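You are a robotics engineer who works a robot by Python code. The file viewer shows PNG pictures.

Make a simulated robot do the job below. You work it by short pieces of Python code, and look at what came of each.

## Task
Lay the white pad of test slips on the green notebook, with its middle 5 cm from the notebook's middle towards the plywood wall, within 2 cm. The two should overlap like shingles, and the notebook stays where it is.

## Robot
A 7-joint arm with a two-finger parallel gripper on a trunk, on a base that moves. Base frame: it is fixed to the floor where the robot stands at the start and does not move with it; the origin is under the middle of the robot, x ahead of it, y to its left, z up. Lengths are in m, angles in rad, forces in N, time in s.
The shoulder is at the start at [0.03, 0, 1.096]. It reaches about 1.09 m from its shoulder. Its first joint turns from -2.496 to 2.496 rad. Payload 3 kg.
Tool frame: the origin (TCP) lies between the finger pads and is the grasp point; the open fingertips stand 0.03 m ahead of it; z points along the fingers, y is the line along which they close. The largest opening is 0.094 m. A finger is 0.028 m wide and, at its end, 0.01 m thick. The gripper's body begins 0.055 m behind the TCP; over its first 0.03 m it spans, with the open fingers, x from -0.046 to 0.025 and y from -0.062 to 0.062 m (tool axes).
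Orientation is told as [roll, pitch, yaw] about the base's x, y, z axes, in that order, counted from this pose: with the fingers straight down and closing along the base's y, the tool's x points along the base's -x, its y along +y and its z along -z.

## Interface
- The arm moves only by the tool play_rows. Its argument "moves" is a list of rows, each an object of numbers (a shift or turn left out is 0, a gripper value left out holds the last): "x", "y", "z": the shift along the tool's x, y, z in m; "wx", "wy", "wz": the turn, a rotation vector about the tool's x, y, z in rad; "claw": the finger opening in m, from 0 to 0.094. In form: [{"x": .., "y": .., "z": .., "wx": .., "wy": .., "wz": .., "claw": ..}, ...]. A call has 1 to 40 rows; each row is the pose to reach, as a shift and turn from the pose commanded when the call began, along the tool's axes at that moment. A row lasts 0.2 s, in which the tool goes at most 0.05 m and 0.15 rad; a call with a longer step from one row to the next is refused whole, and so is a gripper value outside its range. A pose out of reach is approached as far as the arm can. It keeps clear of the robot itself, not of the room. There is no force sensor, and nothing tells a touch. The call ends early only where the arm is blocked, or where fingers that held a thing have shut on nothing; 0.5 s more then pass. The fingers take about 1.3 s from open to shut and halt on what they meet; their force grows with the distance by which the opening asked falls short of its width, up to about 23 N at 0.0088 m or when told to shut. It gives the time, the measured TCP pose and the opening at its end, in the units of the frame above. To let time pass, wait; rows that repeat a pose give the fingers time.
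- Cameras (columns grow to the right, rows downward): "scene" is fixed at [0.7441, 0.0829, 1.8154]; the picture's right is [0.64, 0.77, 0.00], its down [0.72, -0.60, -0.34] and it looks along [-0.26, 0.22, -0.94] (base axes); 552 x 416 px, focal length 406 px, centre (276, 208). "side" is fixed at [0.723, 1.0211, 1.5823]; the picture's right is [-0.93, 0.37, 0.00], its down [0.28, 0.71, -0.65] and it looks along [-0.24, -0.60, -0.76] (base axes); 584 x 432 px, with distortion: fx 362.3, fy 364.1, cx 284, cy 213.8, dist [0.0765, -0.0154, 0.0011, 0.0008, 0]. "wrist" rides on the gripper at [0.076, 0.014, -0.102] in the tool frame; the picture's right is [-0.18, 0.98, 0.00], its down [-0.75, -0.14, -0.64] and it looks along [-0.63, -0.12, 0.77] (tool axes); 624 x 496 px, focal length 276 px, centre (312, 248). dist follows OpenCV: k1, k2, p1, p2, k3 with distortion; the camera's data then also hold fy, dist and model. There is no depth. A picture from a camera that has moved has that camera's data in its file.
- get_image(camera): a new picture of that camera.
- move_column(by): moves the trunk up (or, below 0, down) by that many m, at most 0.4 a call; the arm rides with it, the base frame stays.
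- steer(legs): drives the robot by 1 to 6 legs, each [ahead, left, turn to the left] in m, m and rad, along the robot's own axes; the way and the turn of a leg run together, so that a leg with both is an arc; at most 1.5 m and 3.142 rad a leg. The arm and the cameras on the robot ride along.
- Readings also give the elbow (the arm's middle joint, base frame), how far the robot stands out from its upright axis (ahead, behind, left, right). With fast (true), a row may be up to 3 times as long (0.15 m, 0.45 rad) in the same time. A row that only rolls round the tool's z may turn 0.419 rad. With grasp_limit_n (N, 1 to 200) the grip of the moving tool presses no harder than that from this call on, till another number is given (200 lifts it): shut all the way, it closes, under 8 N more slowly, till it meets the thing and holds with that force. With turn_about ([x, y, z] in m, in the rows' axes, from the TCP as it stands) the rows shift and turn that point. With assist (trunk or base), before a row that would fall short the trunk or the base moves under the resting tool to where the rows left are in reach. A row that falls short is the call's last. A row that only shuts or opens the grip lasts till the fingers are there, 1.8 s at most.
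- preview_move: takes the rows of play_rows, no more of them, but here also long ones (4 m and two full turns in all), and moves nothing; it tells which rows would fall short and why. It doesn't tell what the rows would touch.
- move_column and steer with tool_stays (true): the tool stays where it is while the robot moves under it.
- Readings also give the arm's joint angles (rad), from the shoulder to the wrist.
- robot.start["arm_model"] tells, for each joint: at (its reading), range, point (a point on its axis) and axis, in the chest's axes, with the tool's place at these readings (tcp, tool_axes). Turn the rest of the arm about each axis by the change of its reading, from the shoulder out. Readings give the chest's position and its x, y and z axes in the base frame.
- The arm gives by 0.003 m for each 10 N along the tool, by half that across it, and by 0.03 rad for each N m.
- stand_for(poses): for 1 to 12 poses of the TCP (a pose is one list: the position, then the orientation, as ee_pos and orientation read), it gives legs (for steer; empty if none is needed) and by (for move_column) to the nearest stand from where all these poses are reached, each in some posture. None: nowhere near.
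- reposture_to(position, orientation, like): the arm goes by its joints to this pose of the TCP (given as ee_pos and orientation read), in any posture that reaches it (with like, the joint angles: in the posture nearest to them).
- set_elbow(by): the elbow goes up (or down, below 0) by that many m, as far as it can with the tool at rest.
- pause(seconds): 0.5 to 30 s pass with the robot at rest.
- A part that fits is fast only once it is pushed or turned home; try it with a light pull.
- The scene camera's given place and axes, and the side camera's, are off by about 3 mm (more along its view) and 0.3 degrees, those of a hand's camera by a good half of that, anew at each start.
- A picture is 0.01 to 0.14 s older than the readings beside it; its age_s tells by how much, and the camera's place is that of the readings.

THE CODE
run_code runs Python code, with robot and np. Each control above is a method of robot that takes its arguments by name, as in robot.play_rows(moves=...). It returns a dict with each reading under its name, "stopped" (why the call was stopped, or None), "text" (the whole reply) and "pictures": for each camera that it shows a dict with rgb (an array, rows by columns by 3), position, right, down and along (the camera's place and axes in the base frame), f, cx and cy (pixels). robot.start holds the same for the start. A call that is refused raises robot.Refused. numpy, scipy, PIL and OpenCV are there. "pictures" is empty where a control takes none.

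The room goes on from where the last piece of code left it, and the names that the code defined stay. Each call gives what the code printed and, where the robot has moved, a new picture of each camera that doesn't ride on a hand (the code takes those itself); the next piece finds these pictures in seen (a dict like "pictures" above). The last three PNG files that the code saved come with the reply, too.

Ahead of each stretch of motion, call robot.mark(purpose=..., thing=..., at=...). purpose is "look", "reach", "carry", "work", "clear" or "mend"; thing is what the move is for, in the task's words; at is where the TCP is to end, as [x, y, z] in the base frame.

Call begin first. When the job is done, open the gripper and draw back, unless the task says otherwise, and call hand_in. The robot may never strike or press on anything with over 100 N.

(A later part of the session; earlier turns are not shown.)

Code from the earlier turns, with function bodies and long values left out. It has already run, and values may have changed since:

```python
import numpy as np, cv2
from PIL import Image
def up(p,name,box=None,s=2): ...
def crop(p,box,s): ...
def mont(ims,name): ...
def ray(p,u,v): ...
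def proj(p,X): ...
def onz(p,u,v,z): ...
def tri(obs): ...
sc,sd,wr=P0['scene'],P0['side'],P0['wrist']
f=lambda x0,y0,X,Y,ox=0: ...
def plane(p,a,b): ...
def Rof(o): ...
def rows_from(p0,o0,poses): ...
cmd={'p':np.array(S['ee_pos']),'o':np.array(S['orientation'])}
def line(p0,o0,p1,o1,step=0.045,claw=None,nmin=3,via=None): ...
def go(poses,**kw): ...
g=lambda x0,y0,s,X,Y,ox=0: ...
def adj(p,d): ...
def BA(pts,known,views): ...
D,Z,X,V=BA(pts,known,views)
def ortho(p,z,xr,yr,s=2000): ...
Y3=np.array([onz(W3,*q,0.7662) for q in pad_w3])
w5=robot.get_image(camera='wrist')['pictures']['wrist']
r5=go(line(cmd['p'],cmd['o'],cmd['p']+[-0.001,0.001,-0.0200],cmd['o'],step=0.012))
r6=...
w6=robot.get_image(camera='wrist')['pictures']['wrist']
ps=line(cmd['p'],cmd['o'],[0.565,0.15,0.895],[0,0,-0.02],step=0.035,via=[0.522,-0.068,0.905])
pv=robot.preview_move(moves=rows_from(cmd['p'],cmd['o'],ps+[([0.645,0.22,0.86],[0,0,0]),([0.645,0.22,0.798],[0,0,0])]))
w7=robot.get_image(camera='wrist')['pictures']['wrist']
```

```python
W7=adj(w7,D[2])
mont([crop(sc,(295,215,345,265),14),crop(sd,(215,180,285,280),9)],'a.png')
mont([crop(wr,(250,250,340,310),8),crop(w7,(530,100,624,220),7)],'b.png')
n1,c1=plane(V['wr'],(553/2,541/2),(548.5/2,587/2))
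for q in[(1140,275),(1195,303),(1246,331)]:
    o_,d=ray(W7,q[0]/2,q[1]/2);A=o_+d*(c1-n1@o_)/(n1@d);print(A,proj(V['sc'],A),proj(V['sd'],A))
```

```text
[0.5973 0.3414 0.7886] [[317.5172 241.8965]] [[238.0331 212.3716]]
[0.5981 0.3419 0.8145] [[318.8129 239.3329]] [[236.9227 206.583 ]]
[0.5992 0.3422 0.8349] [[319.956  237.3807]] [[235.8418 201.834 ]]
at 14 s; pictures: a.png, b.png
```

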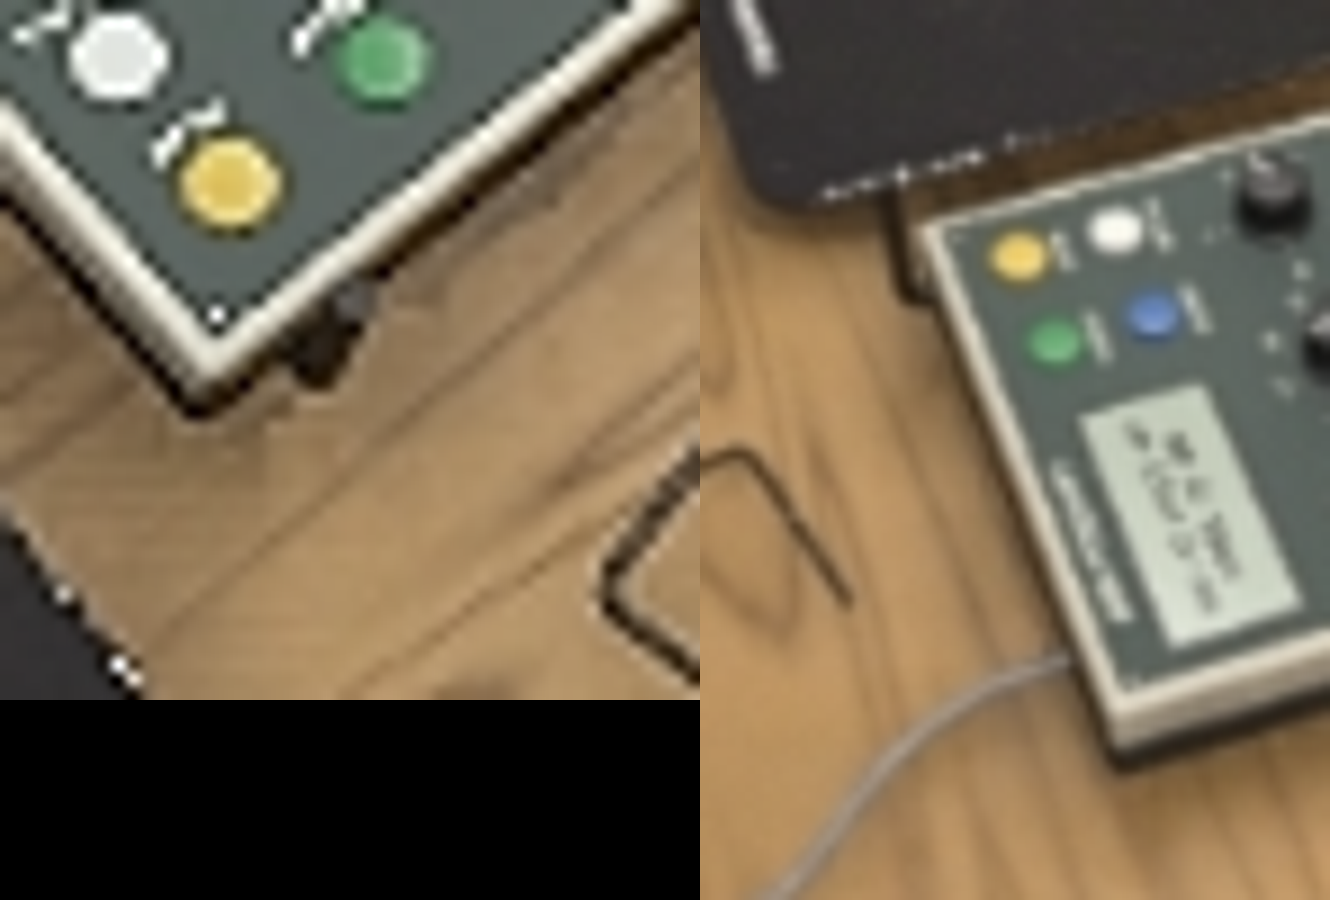

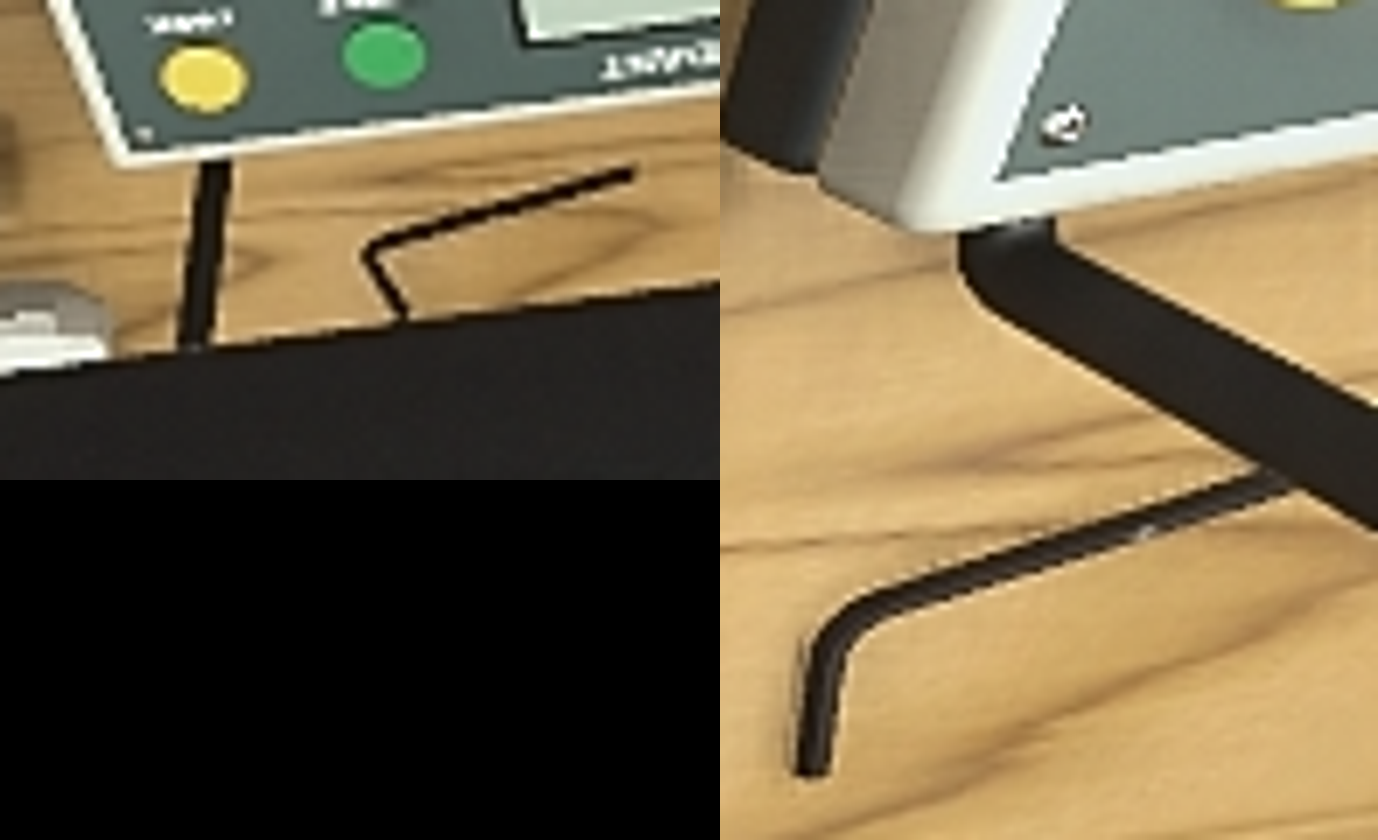

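```python
tip=tri([(V['sc'],295+351/14,215+298/14),(V['wr'],250+195/8,250+348/8)]);print('aerial tip',tip)
assert tip[0][2]<0.865
robot.mark(purpose='carry',thing='white pad of test slips',at=[0.637,0.804,0.802])
r8=go(line(cmd['p'],cmd['o'],[0.58,0.185,0.93],[0,0,-0.01],step=0.035))
r9=robot.steer(legs=[[0,0.60,0]]);print(r9['stopped']);print(r9['text'])
w9=robot.get_image(camera='wrist')['pictures']['wrist']
up(w9,'wrist.png',s=2)
print(proj(adj(w9,D[2]),X[4:8])*2)
```

```text
aerial tip (array([0.5982, 0.3428, 0.8407]), array([0.0001, 0.0001]))
None
time: 15.1
ee_pos: [0.5791, 0.1852, 0.9305]
orientation: [-0.002, 0.0, -0.008]
finger_gap: 0.0733
joint angles: [-0.607, 0.36, 0.264, 0.318, -0.353, 0.253, 0.403]
elbow: [0.4467, 0.1286, 1.3466]
joints allow a turn about the tool's z of: [2.618, -3.316]
trunk travel left (down, up): [-0.187, 0.203]
robot x, y, heading: [0.0004, 0.0003, -0.002]
stands out: [0.642, 0.265, 0.249, 0.235]
chest position: [0.0041, 0.0032, 1.1799]
chest axes: [[1.0, -0.0001, -0.0028], [0.0001, 1.0, -0.0021], [0.0028, 0.0021, 1.0]]
None
time: 18.6
ee_pos: [0.5767, 0.7796, 0.9318]
orientation: [0.002, -0.001, -0.006]
finger_gap: 0.0733
joint angles: [-0.602, 0.358, 0.265, 0.319, -0.354, 0.251, 0.398]
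elbow: [0.4435, 0.7206, 1.3467]
trunk travel left (down, up): [-0.187, 0.203]
robot x, y, heading: [0.0011, 0.5933, 0.005]
stands out: [0.642, 0.269, 0.255, 0.255]
chest position: [0.0008, 0.5993, 1.1796]
chest axes: [[1.0, 0.0055, -0.0028], [-0.0055, 1.0, -0.0025], [0.0028, 0.0025, 1.0]]
[[420.7831 304.6658]
 [723.5391 246.2977]
 [736.8759 439.1222]
 [492.9423 474.5155]]
at 19 s; pictures: scene, side, wrist.png
```

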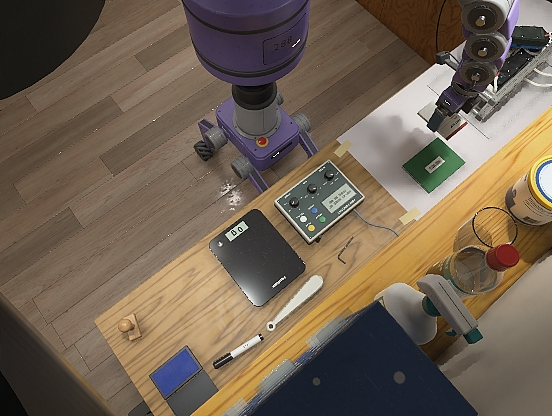

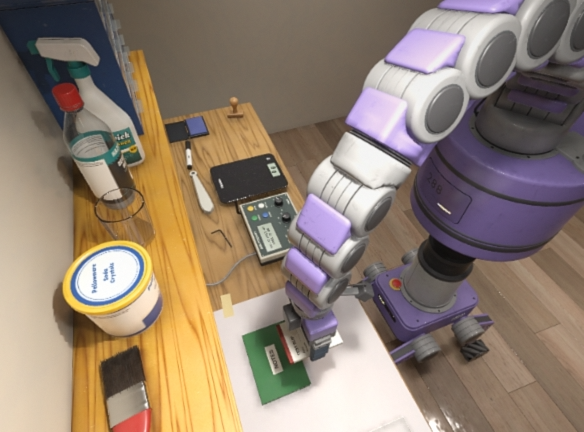

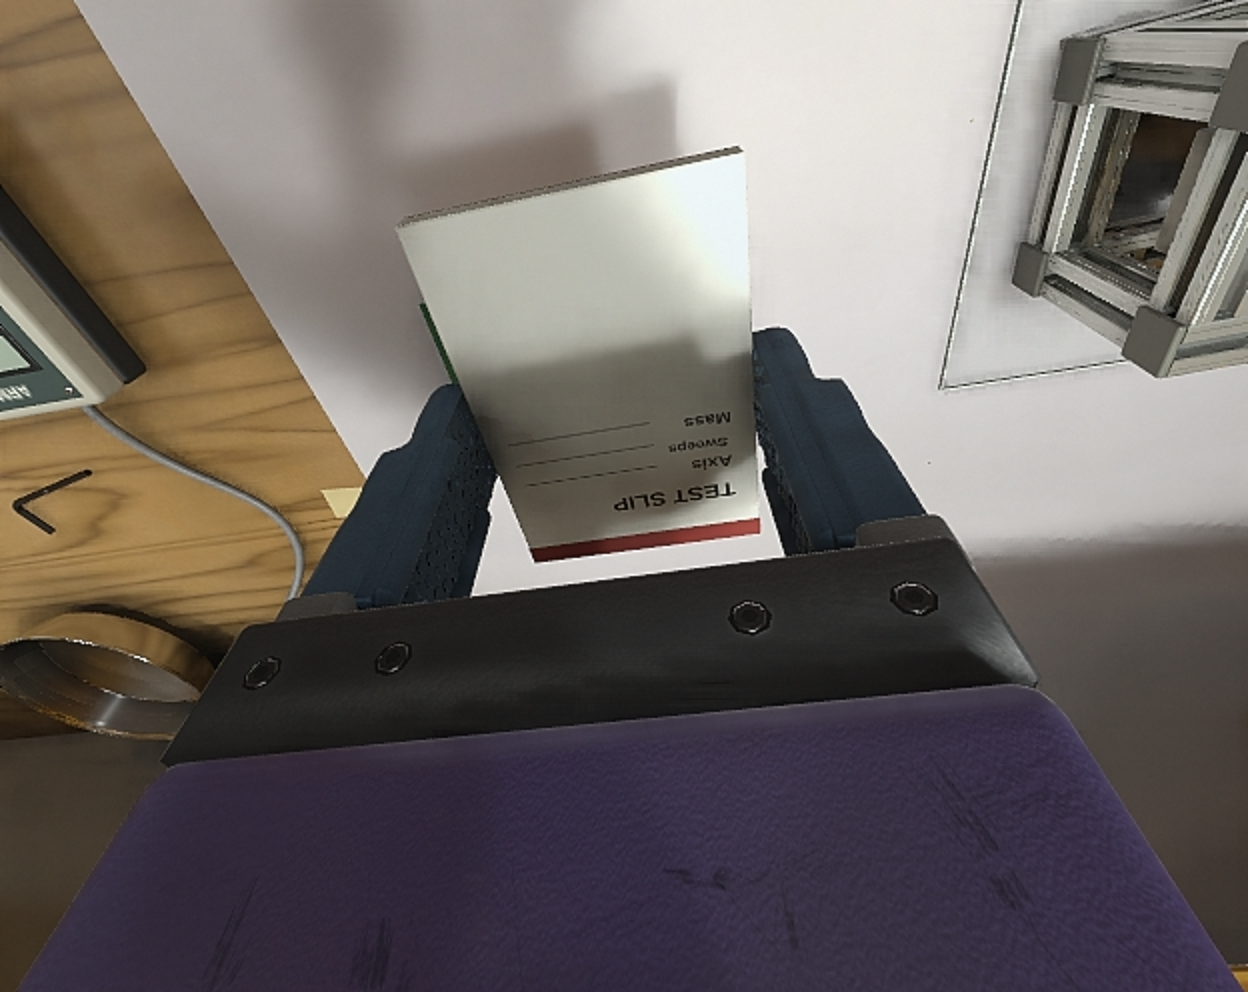

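```python
W6=adj(w6,D[2])
pad_h=[(394/2,228/2),(745/2,153/2),(760/2,533/2),(535/2,562/2)]
H=np.array([onz(W6,*q,0.7662) for q in pad_h]);off=Rof(r6['orientation']).T@(H.mean(0)-r6['ee_pos']);print('pad in tool',off,np.linalg.norm(H[1]-H[0]))
nbc=X[4:8].mean(0);goal=nbc+[0.0003,0.05,0.008];ori=np.array([0,0,-0.01])
T=goal-Rof(ori)@off;print('TCP goal',T)
cmd['p']=np.array(r9['ee_pos']);cmd['o']=np.array([0,0,r9['orientation'][2]])
ps=line(cmd['p'],cmd['o'],T+[0,0,0.012],ori,step=0.03,via=T+[0,0,0.085])
pv=robot.preview_move(moves=rows_from(cmd['p'],cmd['o'],ps+[(T,ori)]));print(pv['text'])
if 'every row' in pv['text']:
    robot.mark(purpose='carry',thing='white pad of test slips',at=[float(a) for a in T])
    r10=go(ps)
    w10=robot.get_image(camera='wrist')['pictures']['wrist']
    up(w10,'wrist.png',s=2)
    print(proj(adj(w10,D[2]),X[4:8])*2)
```

```text
pad in tool [ 0.0003 -0.      0.026 ] 0.0739635924828196
TCP goal [0.6378 0.8035 0.8015]
every row is in reach
None
time: 20.5
ee_pos: [0.6385, 0.8068, 0.8142]
orientation: [-0.003, -0.001, -0.004]
finger_gap: 0.0733
joint angles: [-0.651, 0.522, 0.23, 0.162, 0.0, 0.307, 0.199]
elbow: [0.4777, 0.7718, 1.2073]
joints allow a turn about the tool's z of: [2.967, -3.491]
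trunk travel left (down, up): [-0.187, 0.203]
robot x, y, heading: [0.0011, 0.5936, 0.005]
stands out: [0.699, 0.269, 0.26, 0.255]
chest position: [0.0012, 0.5995, 1.1797]
chest axes: [[1.0, 0.0054, -0.0031], [-0.0054, 1.0, -0.0025], [0.0031, 0.0025, 1.0]]
[[ 92.5348 263.6006]
 [655.1388 143.3411]
 [700.2251 497.7113]
 [312.5735 548.54  ]]
at 20 s; pictures: scene, side, wrist.png
```

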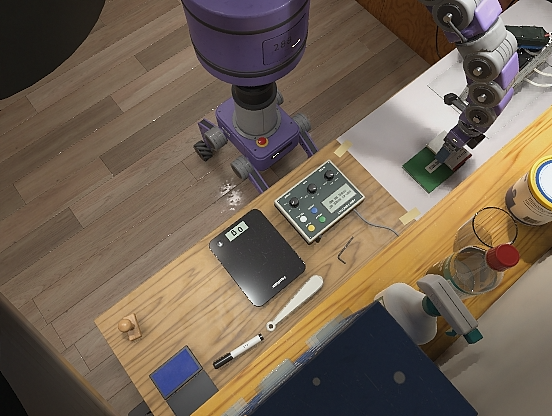

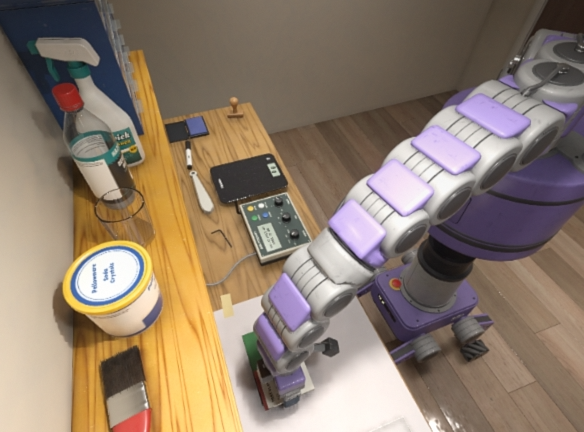

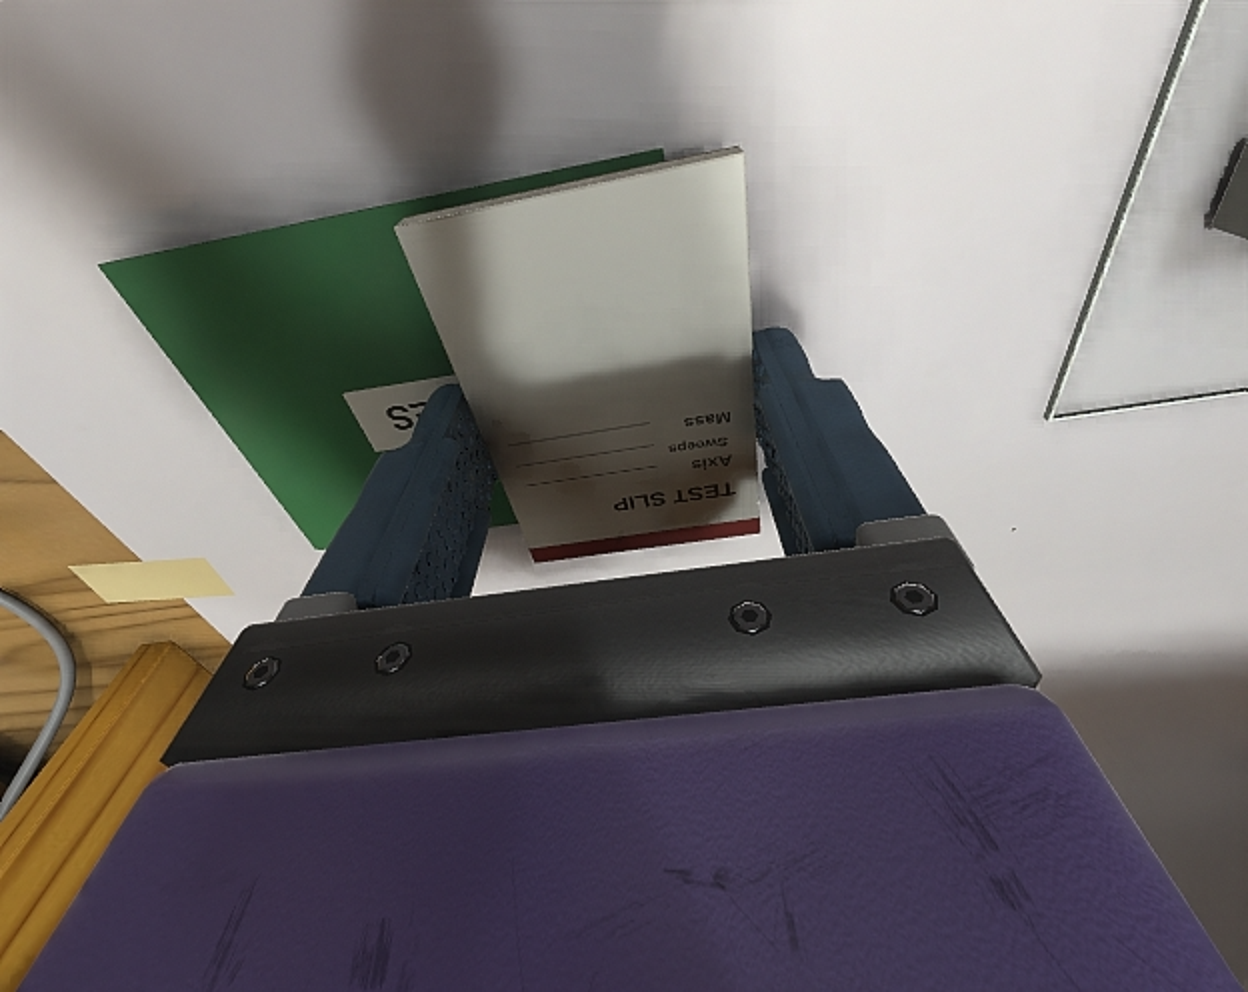

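```python
W10=adj(w10,D[2])
N=np.array([onz(W10,q[0]/2,q[1]/2,0.7675) for q in[(99,265),(663,149),(316,549)]]);print(N,np.linalg.norm(N[1]-N[0]),np.linalg.norm(N[2]-N[0]))
nc=(N[1]+N[2])/2;T=nc+[0.0003,0.05,0.008]-Rof(ori)@off
d=T-r10['ee_pos']+[0,0,-0.0007];print(nc,T,d)
assert np.abs(d[:2]).max()<0.006
r11=go(line(cmd['p'],cmd['o'],cmd['p']+d,cmd['o'],step=0.006))
w11=robot.get_image(camera='wrist')['pictures']['wrist']
up(w11,'wrist.png',s=2)
```

```text
[[0.5837 0.6816 0.7675]
 [0.5856 0.829  0.7675]
 [0.6901 0.6805 0.7675]] 0.14733937563534008 0.10634446876646672
[0.6378 0.7547 0.7675] [0.6384 0.8048 0.8015] [-0.0001 -0.002  -0.0134]
None
time: 21.7
ee_pos: [0.6375, 0.8041, 0.8004]
orientation: [-0.001, 0.001, -0.005]
finger_gap: 0.0733
joint angles: [-0.642, 0.534, 0.225, 0.155, 0.019, 0.305, 0.19]
elbow: [0.4769, 0.7733, 1.1966]
joints allow a turn about the tool's z of: [2.967, -3.491]
trunk travel left (down, up): [-0.187, 0.203]
robot x, y, heading: [0.0011, 0.5937, 0.005]
stands out: [0.698, 0.269, 0.257, 0.255]
chest position: [0.0011, 0.5993, 1.1797]
chest axes: [[1.0, 0.0054, -0.0031], [-0.0054, 1.0, -0.0023], [0.0031, 0.0023, 1.0]]
at 22 s; pictures: scene, side, wrist.png
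```

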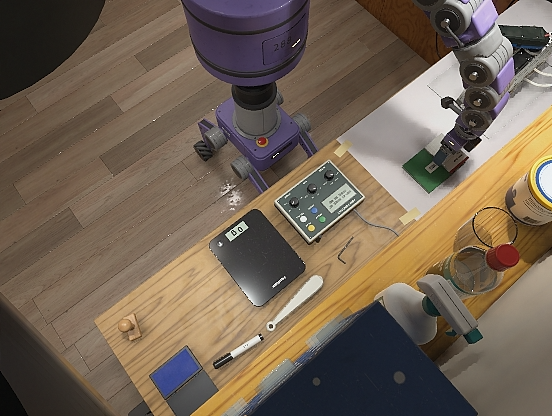

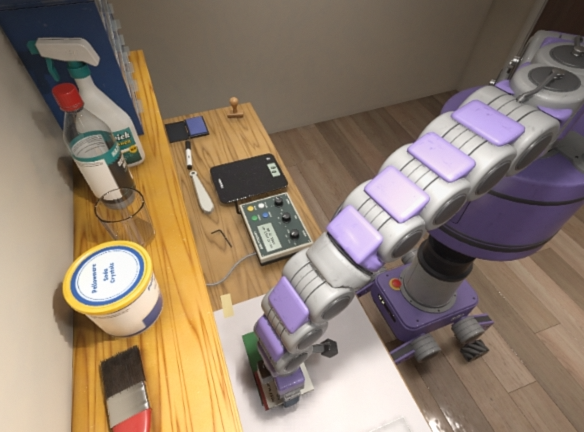

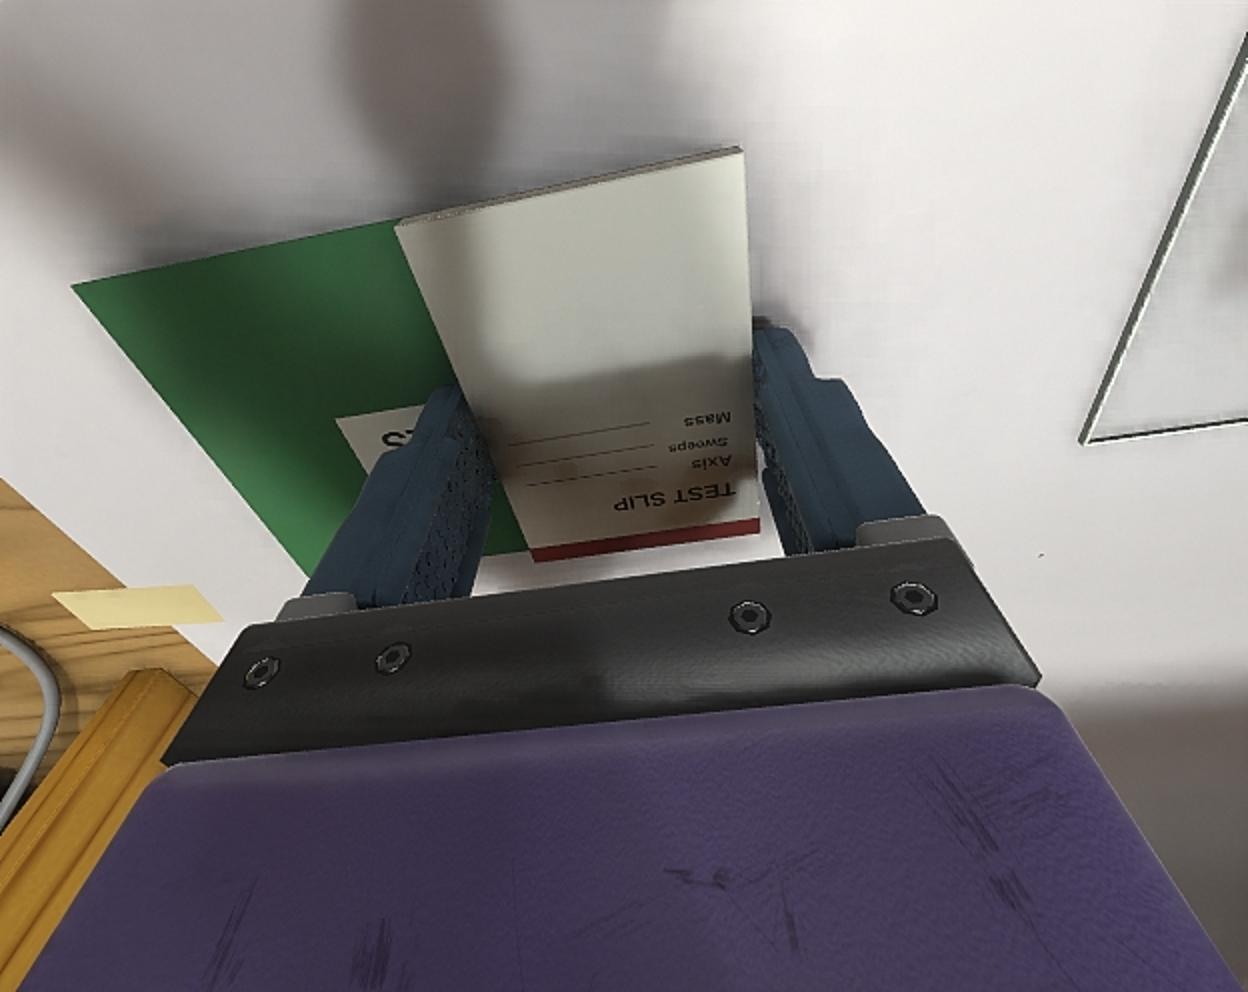

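```python
robot.mark(purpose='clear',thing='white pad of test slips',at=[0.54,0.79,0.95])
ps=[(cmd['p'].copy(),cmd['o'].copy(),0.094)]+line(cmd['p'],cmd['o'],[0.54,0.79,0.95],cmd['o'],step=0.04,via=cmd['p']+[0,0,0.12])
r12=go(ps)
w12=robot.get_image(camera='wrist')['pictures']['wrist']
up(w12,'wrist.png',s=2)
```

```text
None
time: 24.2
ee_pos: [0.5387, 0.794, 0.9478]
orientation: [-0.003, 0.001, -0.005]
finger_gap: 0.0941
joint angles: [-0.557, 0.325, 0.206, 0.374, -0.375, 0.222, 0.518]
elbow: [0.4291, 0.7323, 1.3764]
joints allow a turn about the tool's z of: [2.793, -3.491]
trunk travel left (down, up): [-0.187, 0.203]
robot x, y, heading: [0.001, 0.5937, 0.005]
stands out: [0.606, 0.269, 0.257, 0.255]
chest position: [0.0016, 0.5967, 1.1799]
chest axes: [[1.0, 0.0054, -0.0026], [-0.0054, 1.0, -0.0018], [0.0026, 0.0018, 1.0]]
at 24 s; pictures: scene, side, wrist.png
```

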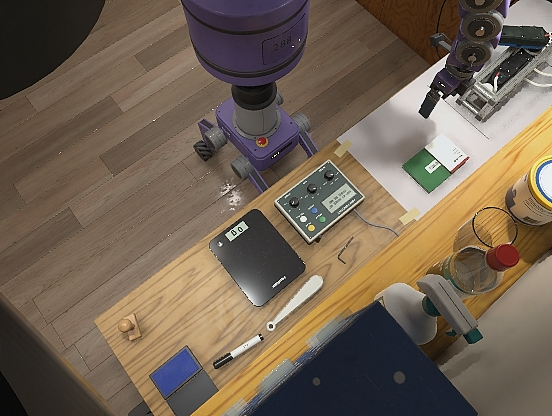

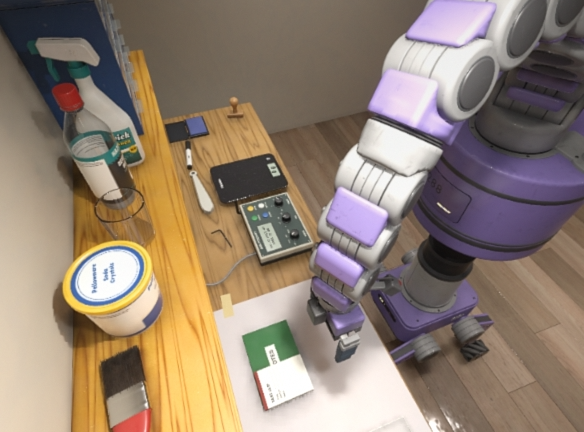

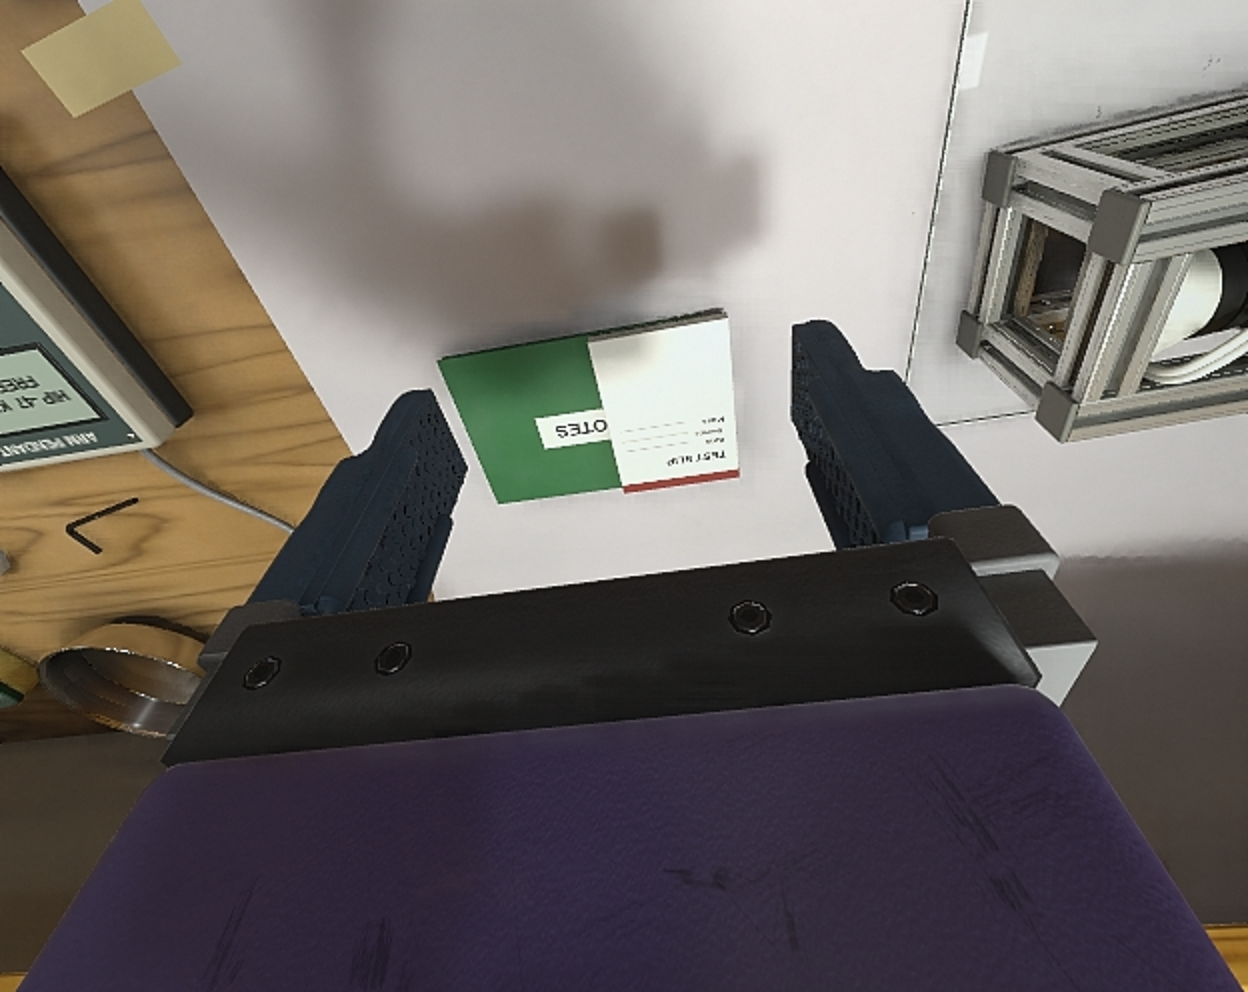

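```python
W12=adj(w12,D[2])
Pf=np.array([onz(W12,q[0]/2,q[1]/2,0.7752) for q in[(588,343),(728,318),(739,477),(624,493)]])
Nf=np.array([onz(W12,q[0]/2,q[1]/2,0.7672) for q in[(438,362),(498,504)]])
print(Pf,Nf,X[[4,7]])
print('offset from first notebook middle',Pf.mean(0)-nbc,'from present',Pf.mean(0)-(Nf.mean(0)+[0.0009,0.0737,0]))
mont([Image.fromarray(sc['rgb']),Image.fromarray(seen['scene']['rgb']),Image.fromarray(cv2.absdiff(sc['rgb'],seen['scene']['rgb']))],'a.png')
mont([crop(p,(230,310,325,415),6) for p in(sd,seen['side'])],'b.png')
```

```text
[[0.5853 0.7687 0.7752]
 [0.5856 0.8423 0.7752]
 [0.691  0.8419 0.7752]
 [0.6902 0.7679 0.7752]] [[0.584  0.6829 0.7672]
 [0.6902 0.6808 0.7672]] [[0.5831 0.6803 0.7675]
 [0.6896 0.6793 0.7675]]
offset from first notebook middle [0.0008 0.0517 0.0077] from present [0.     0.0496 0.008 ]
at 24 s; pictures: a.png, b.png
```

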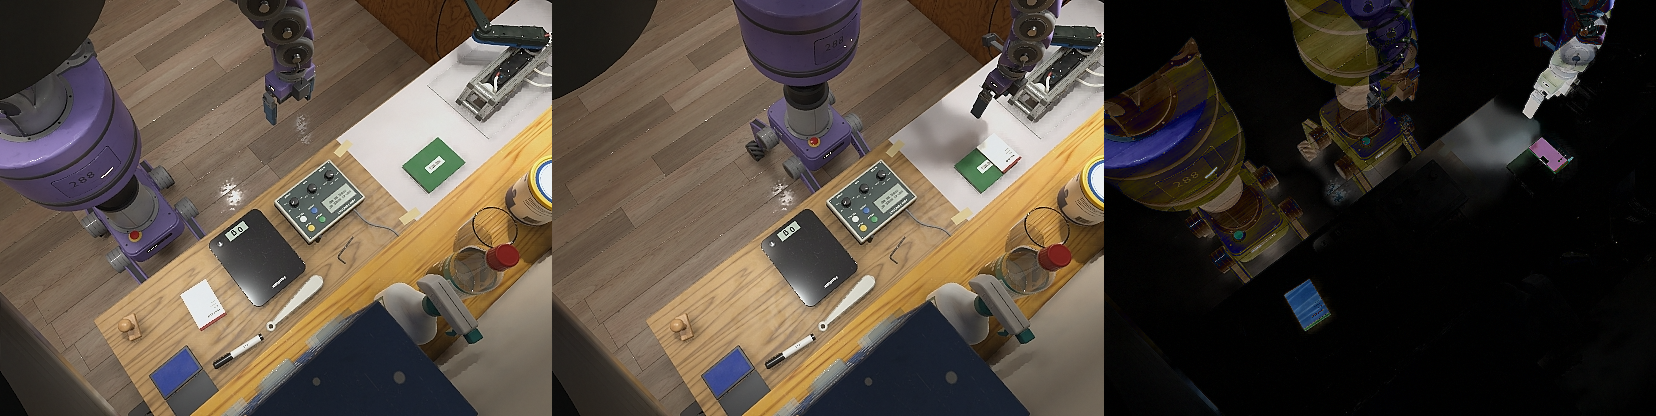

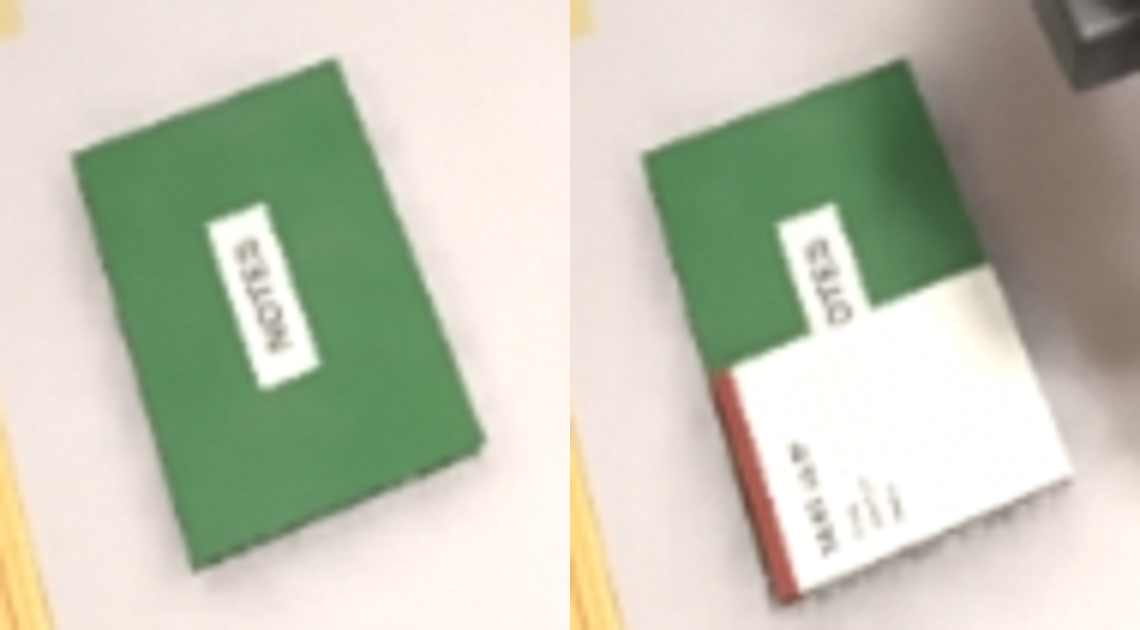

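Request:
hand_in()

```text
Handed in.
```

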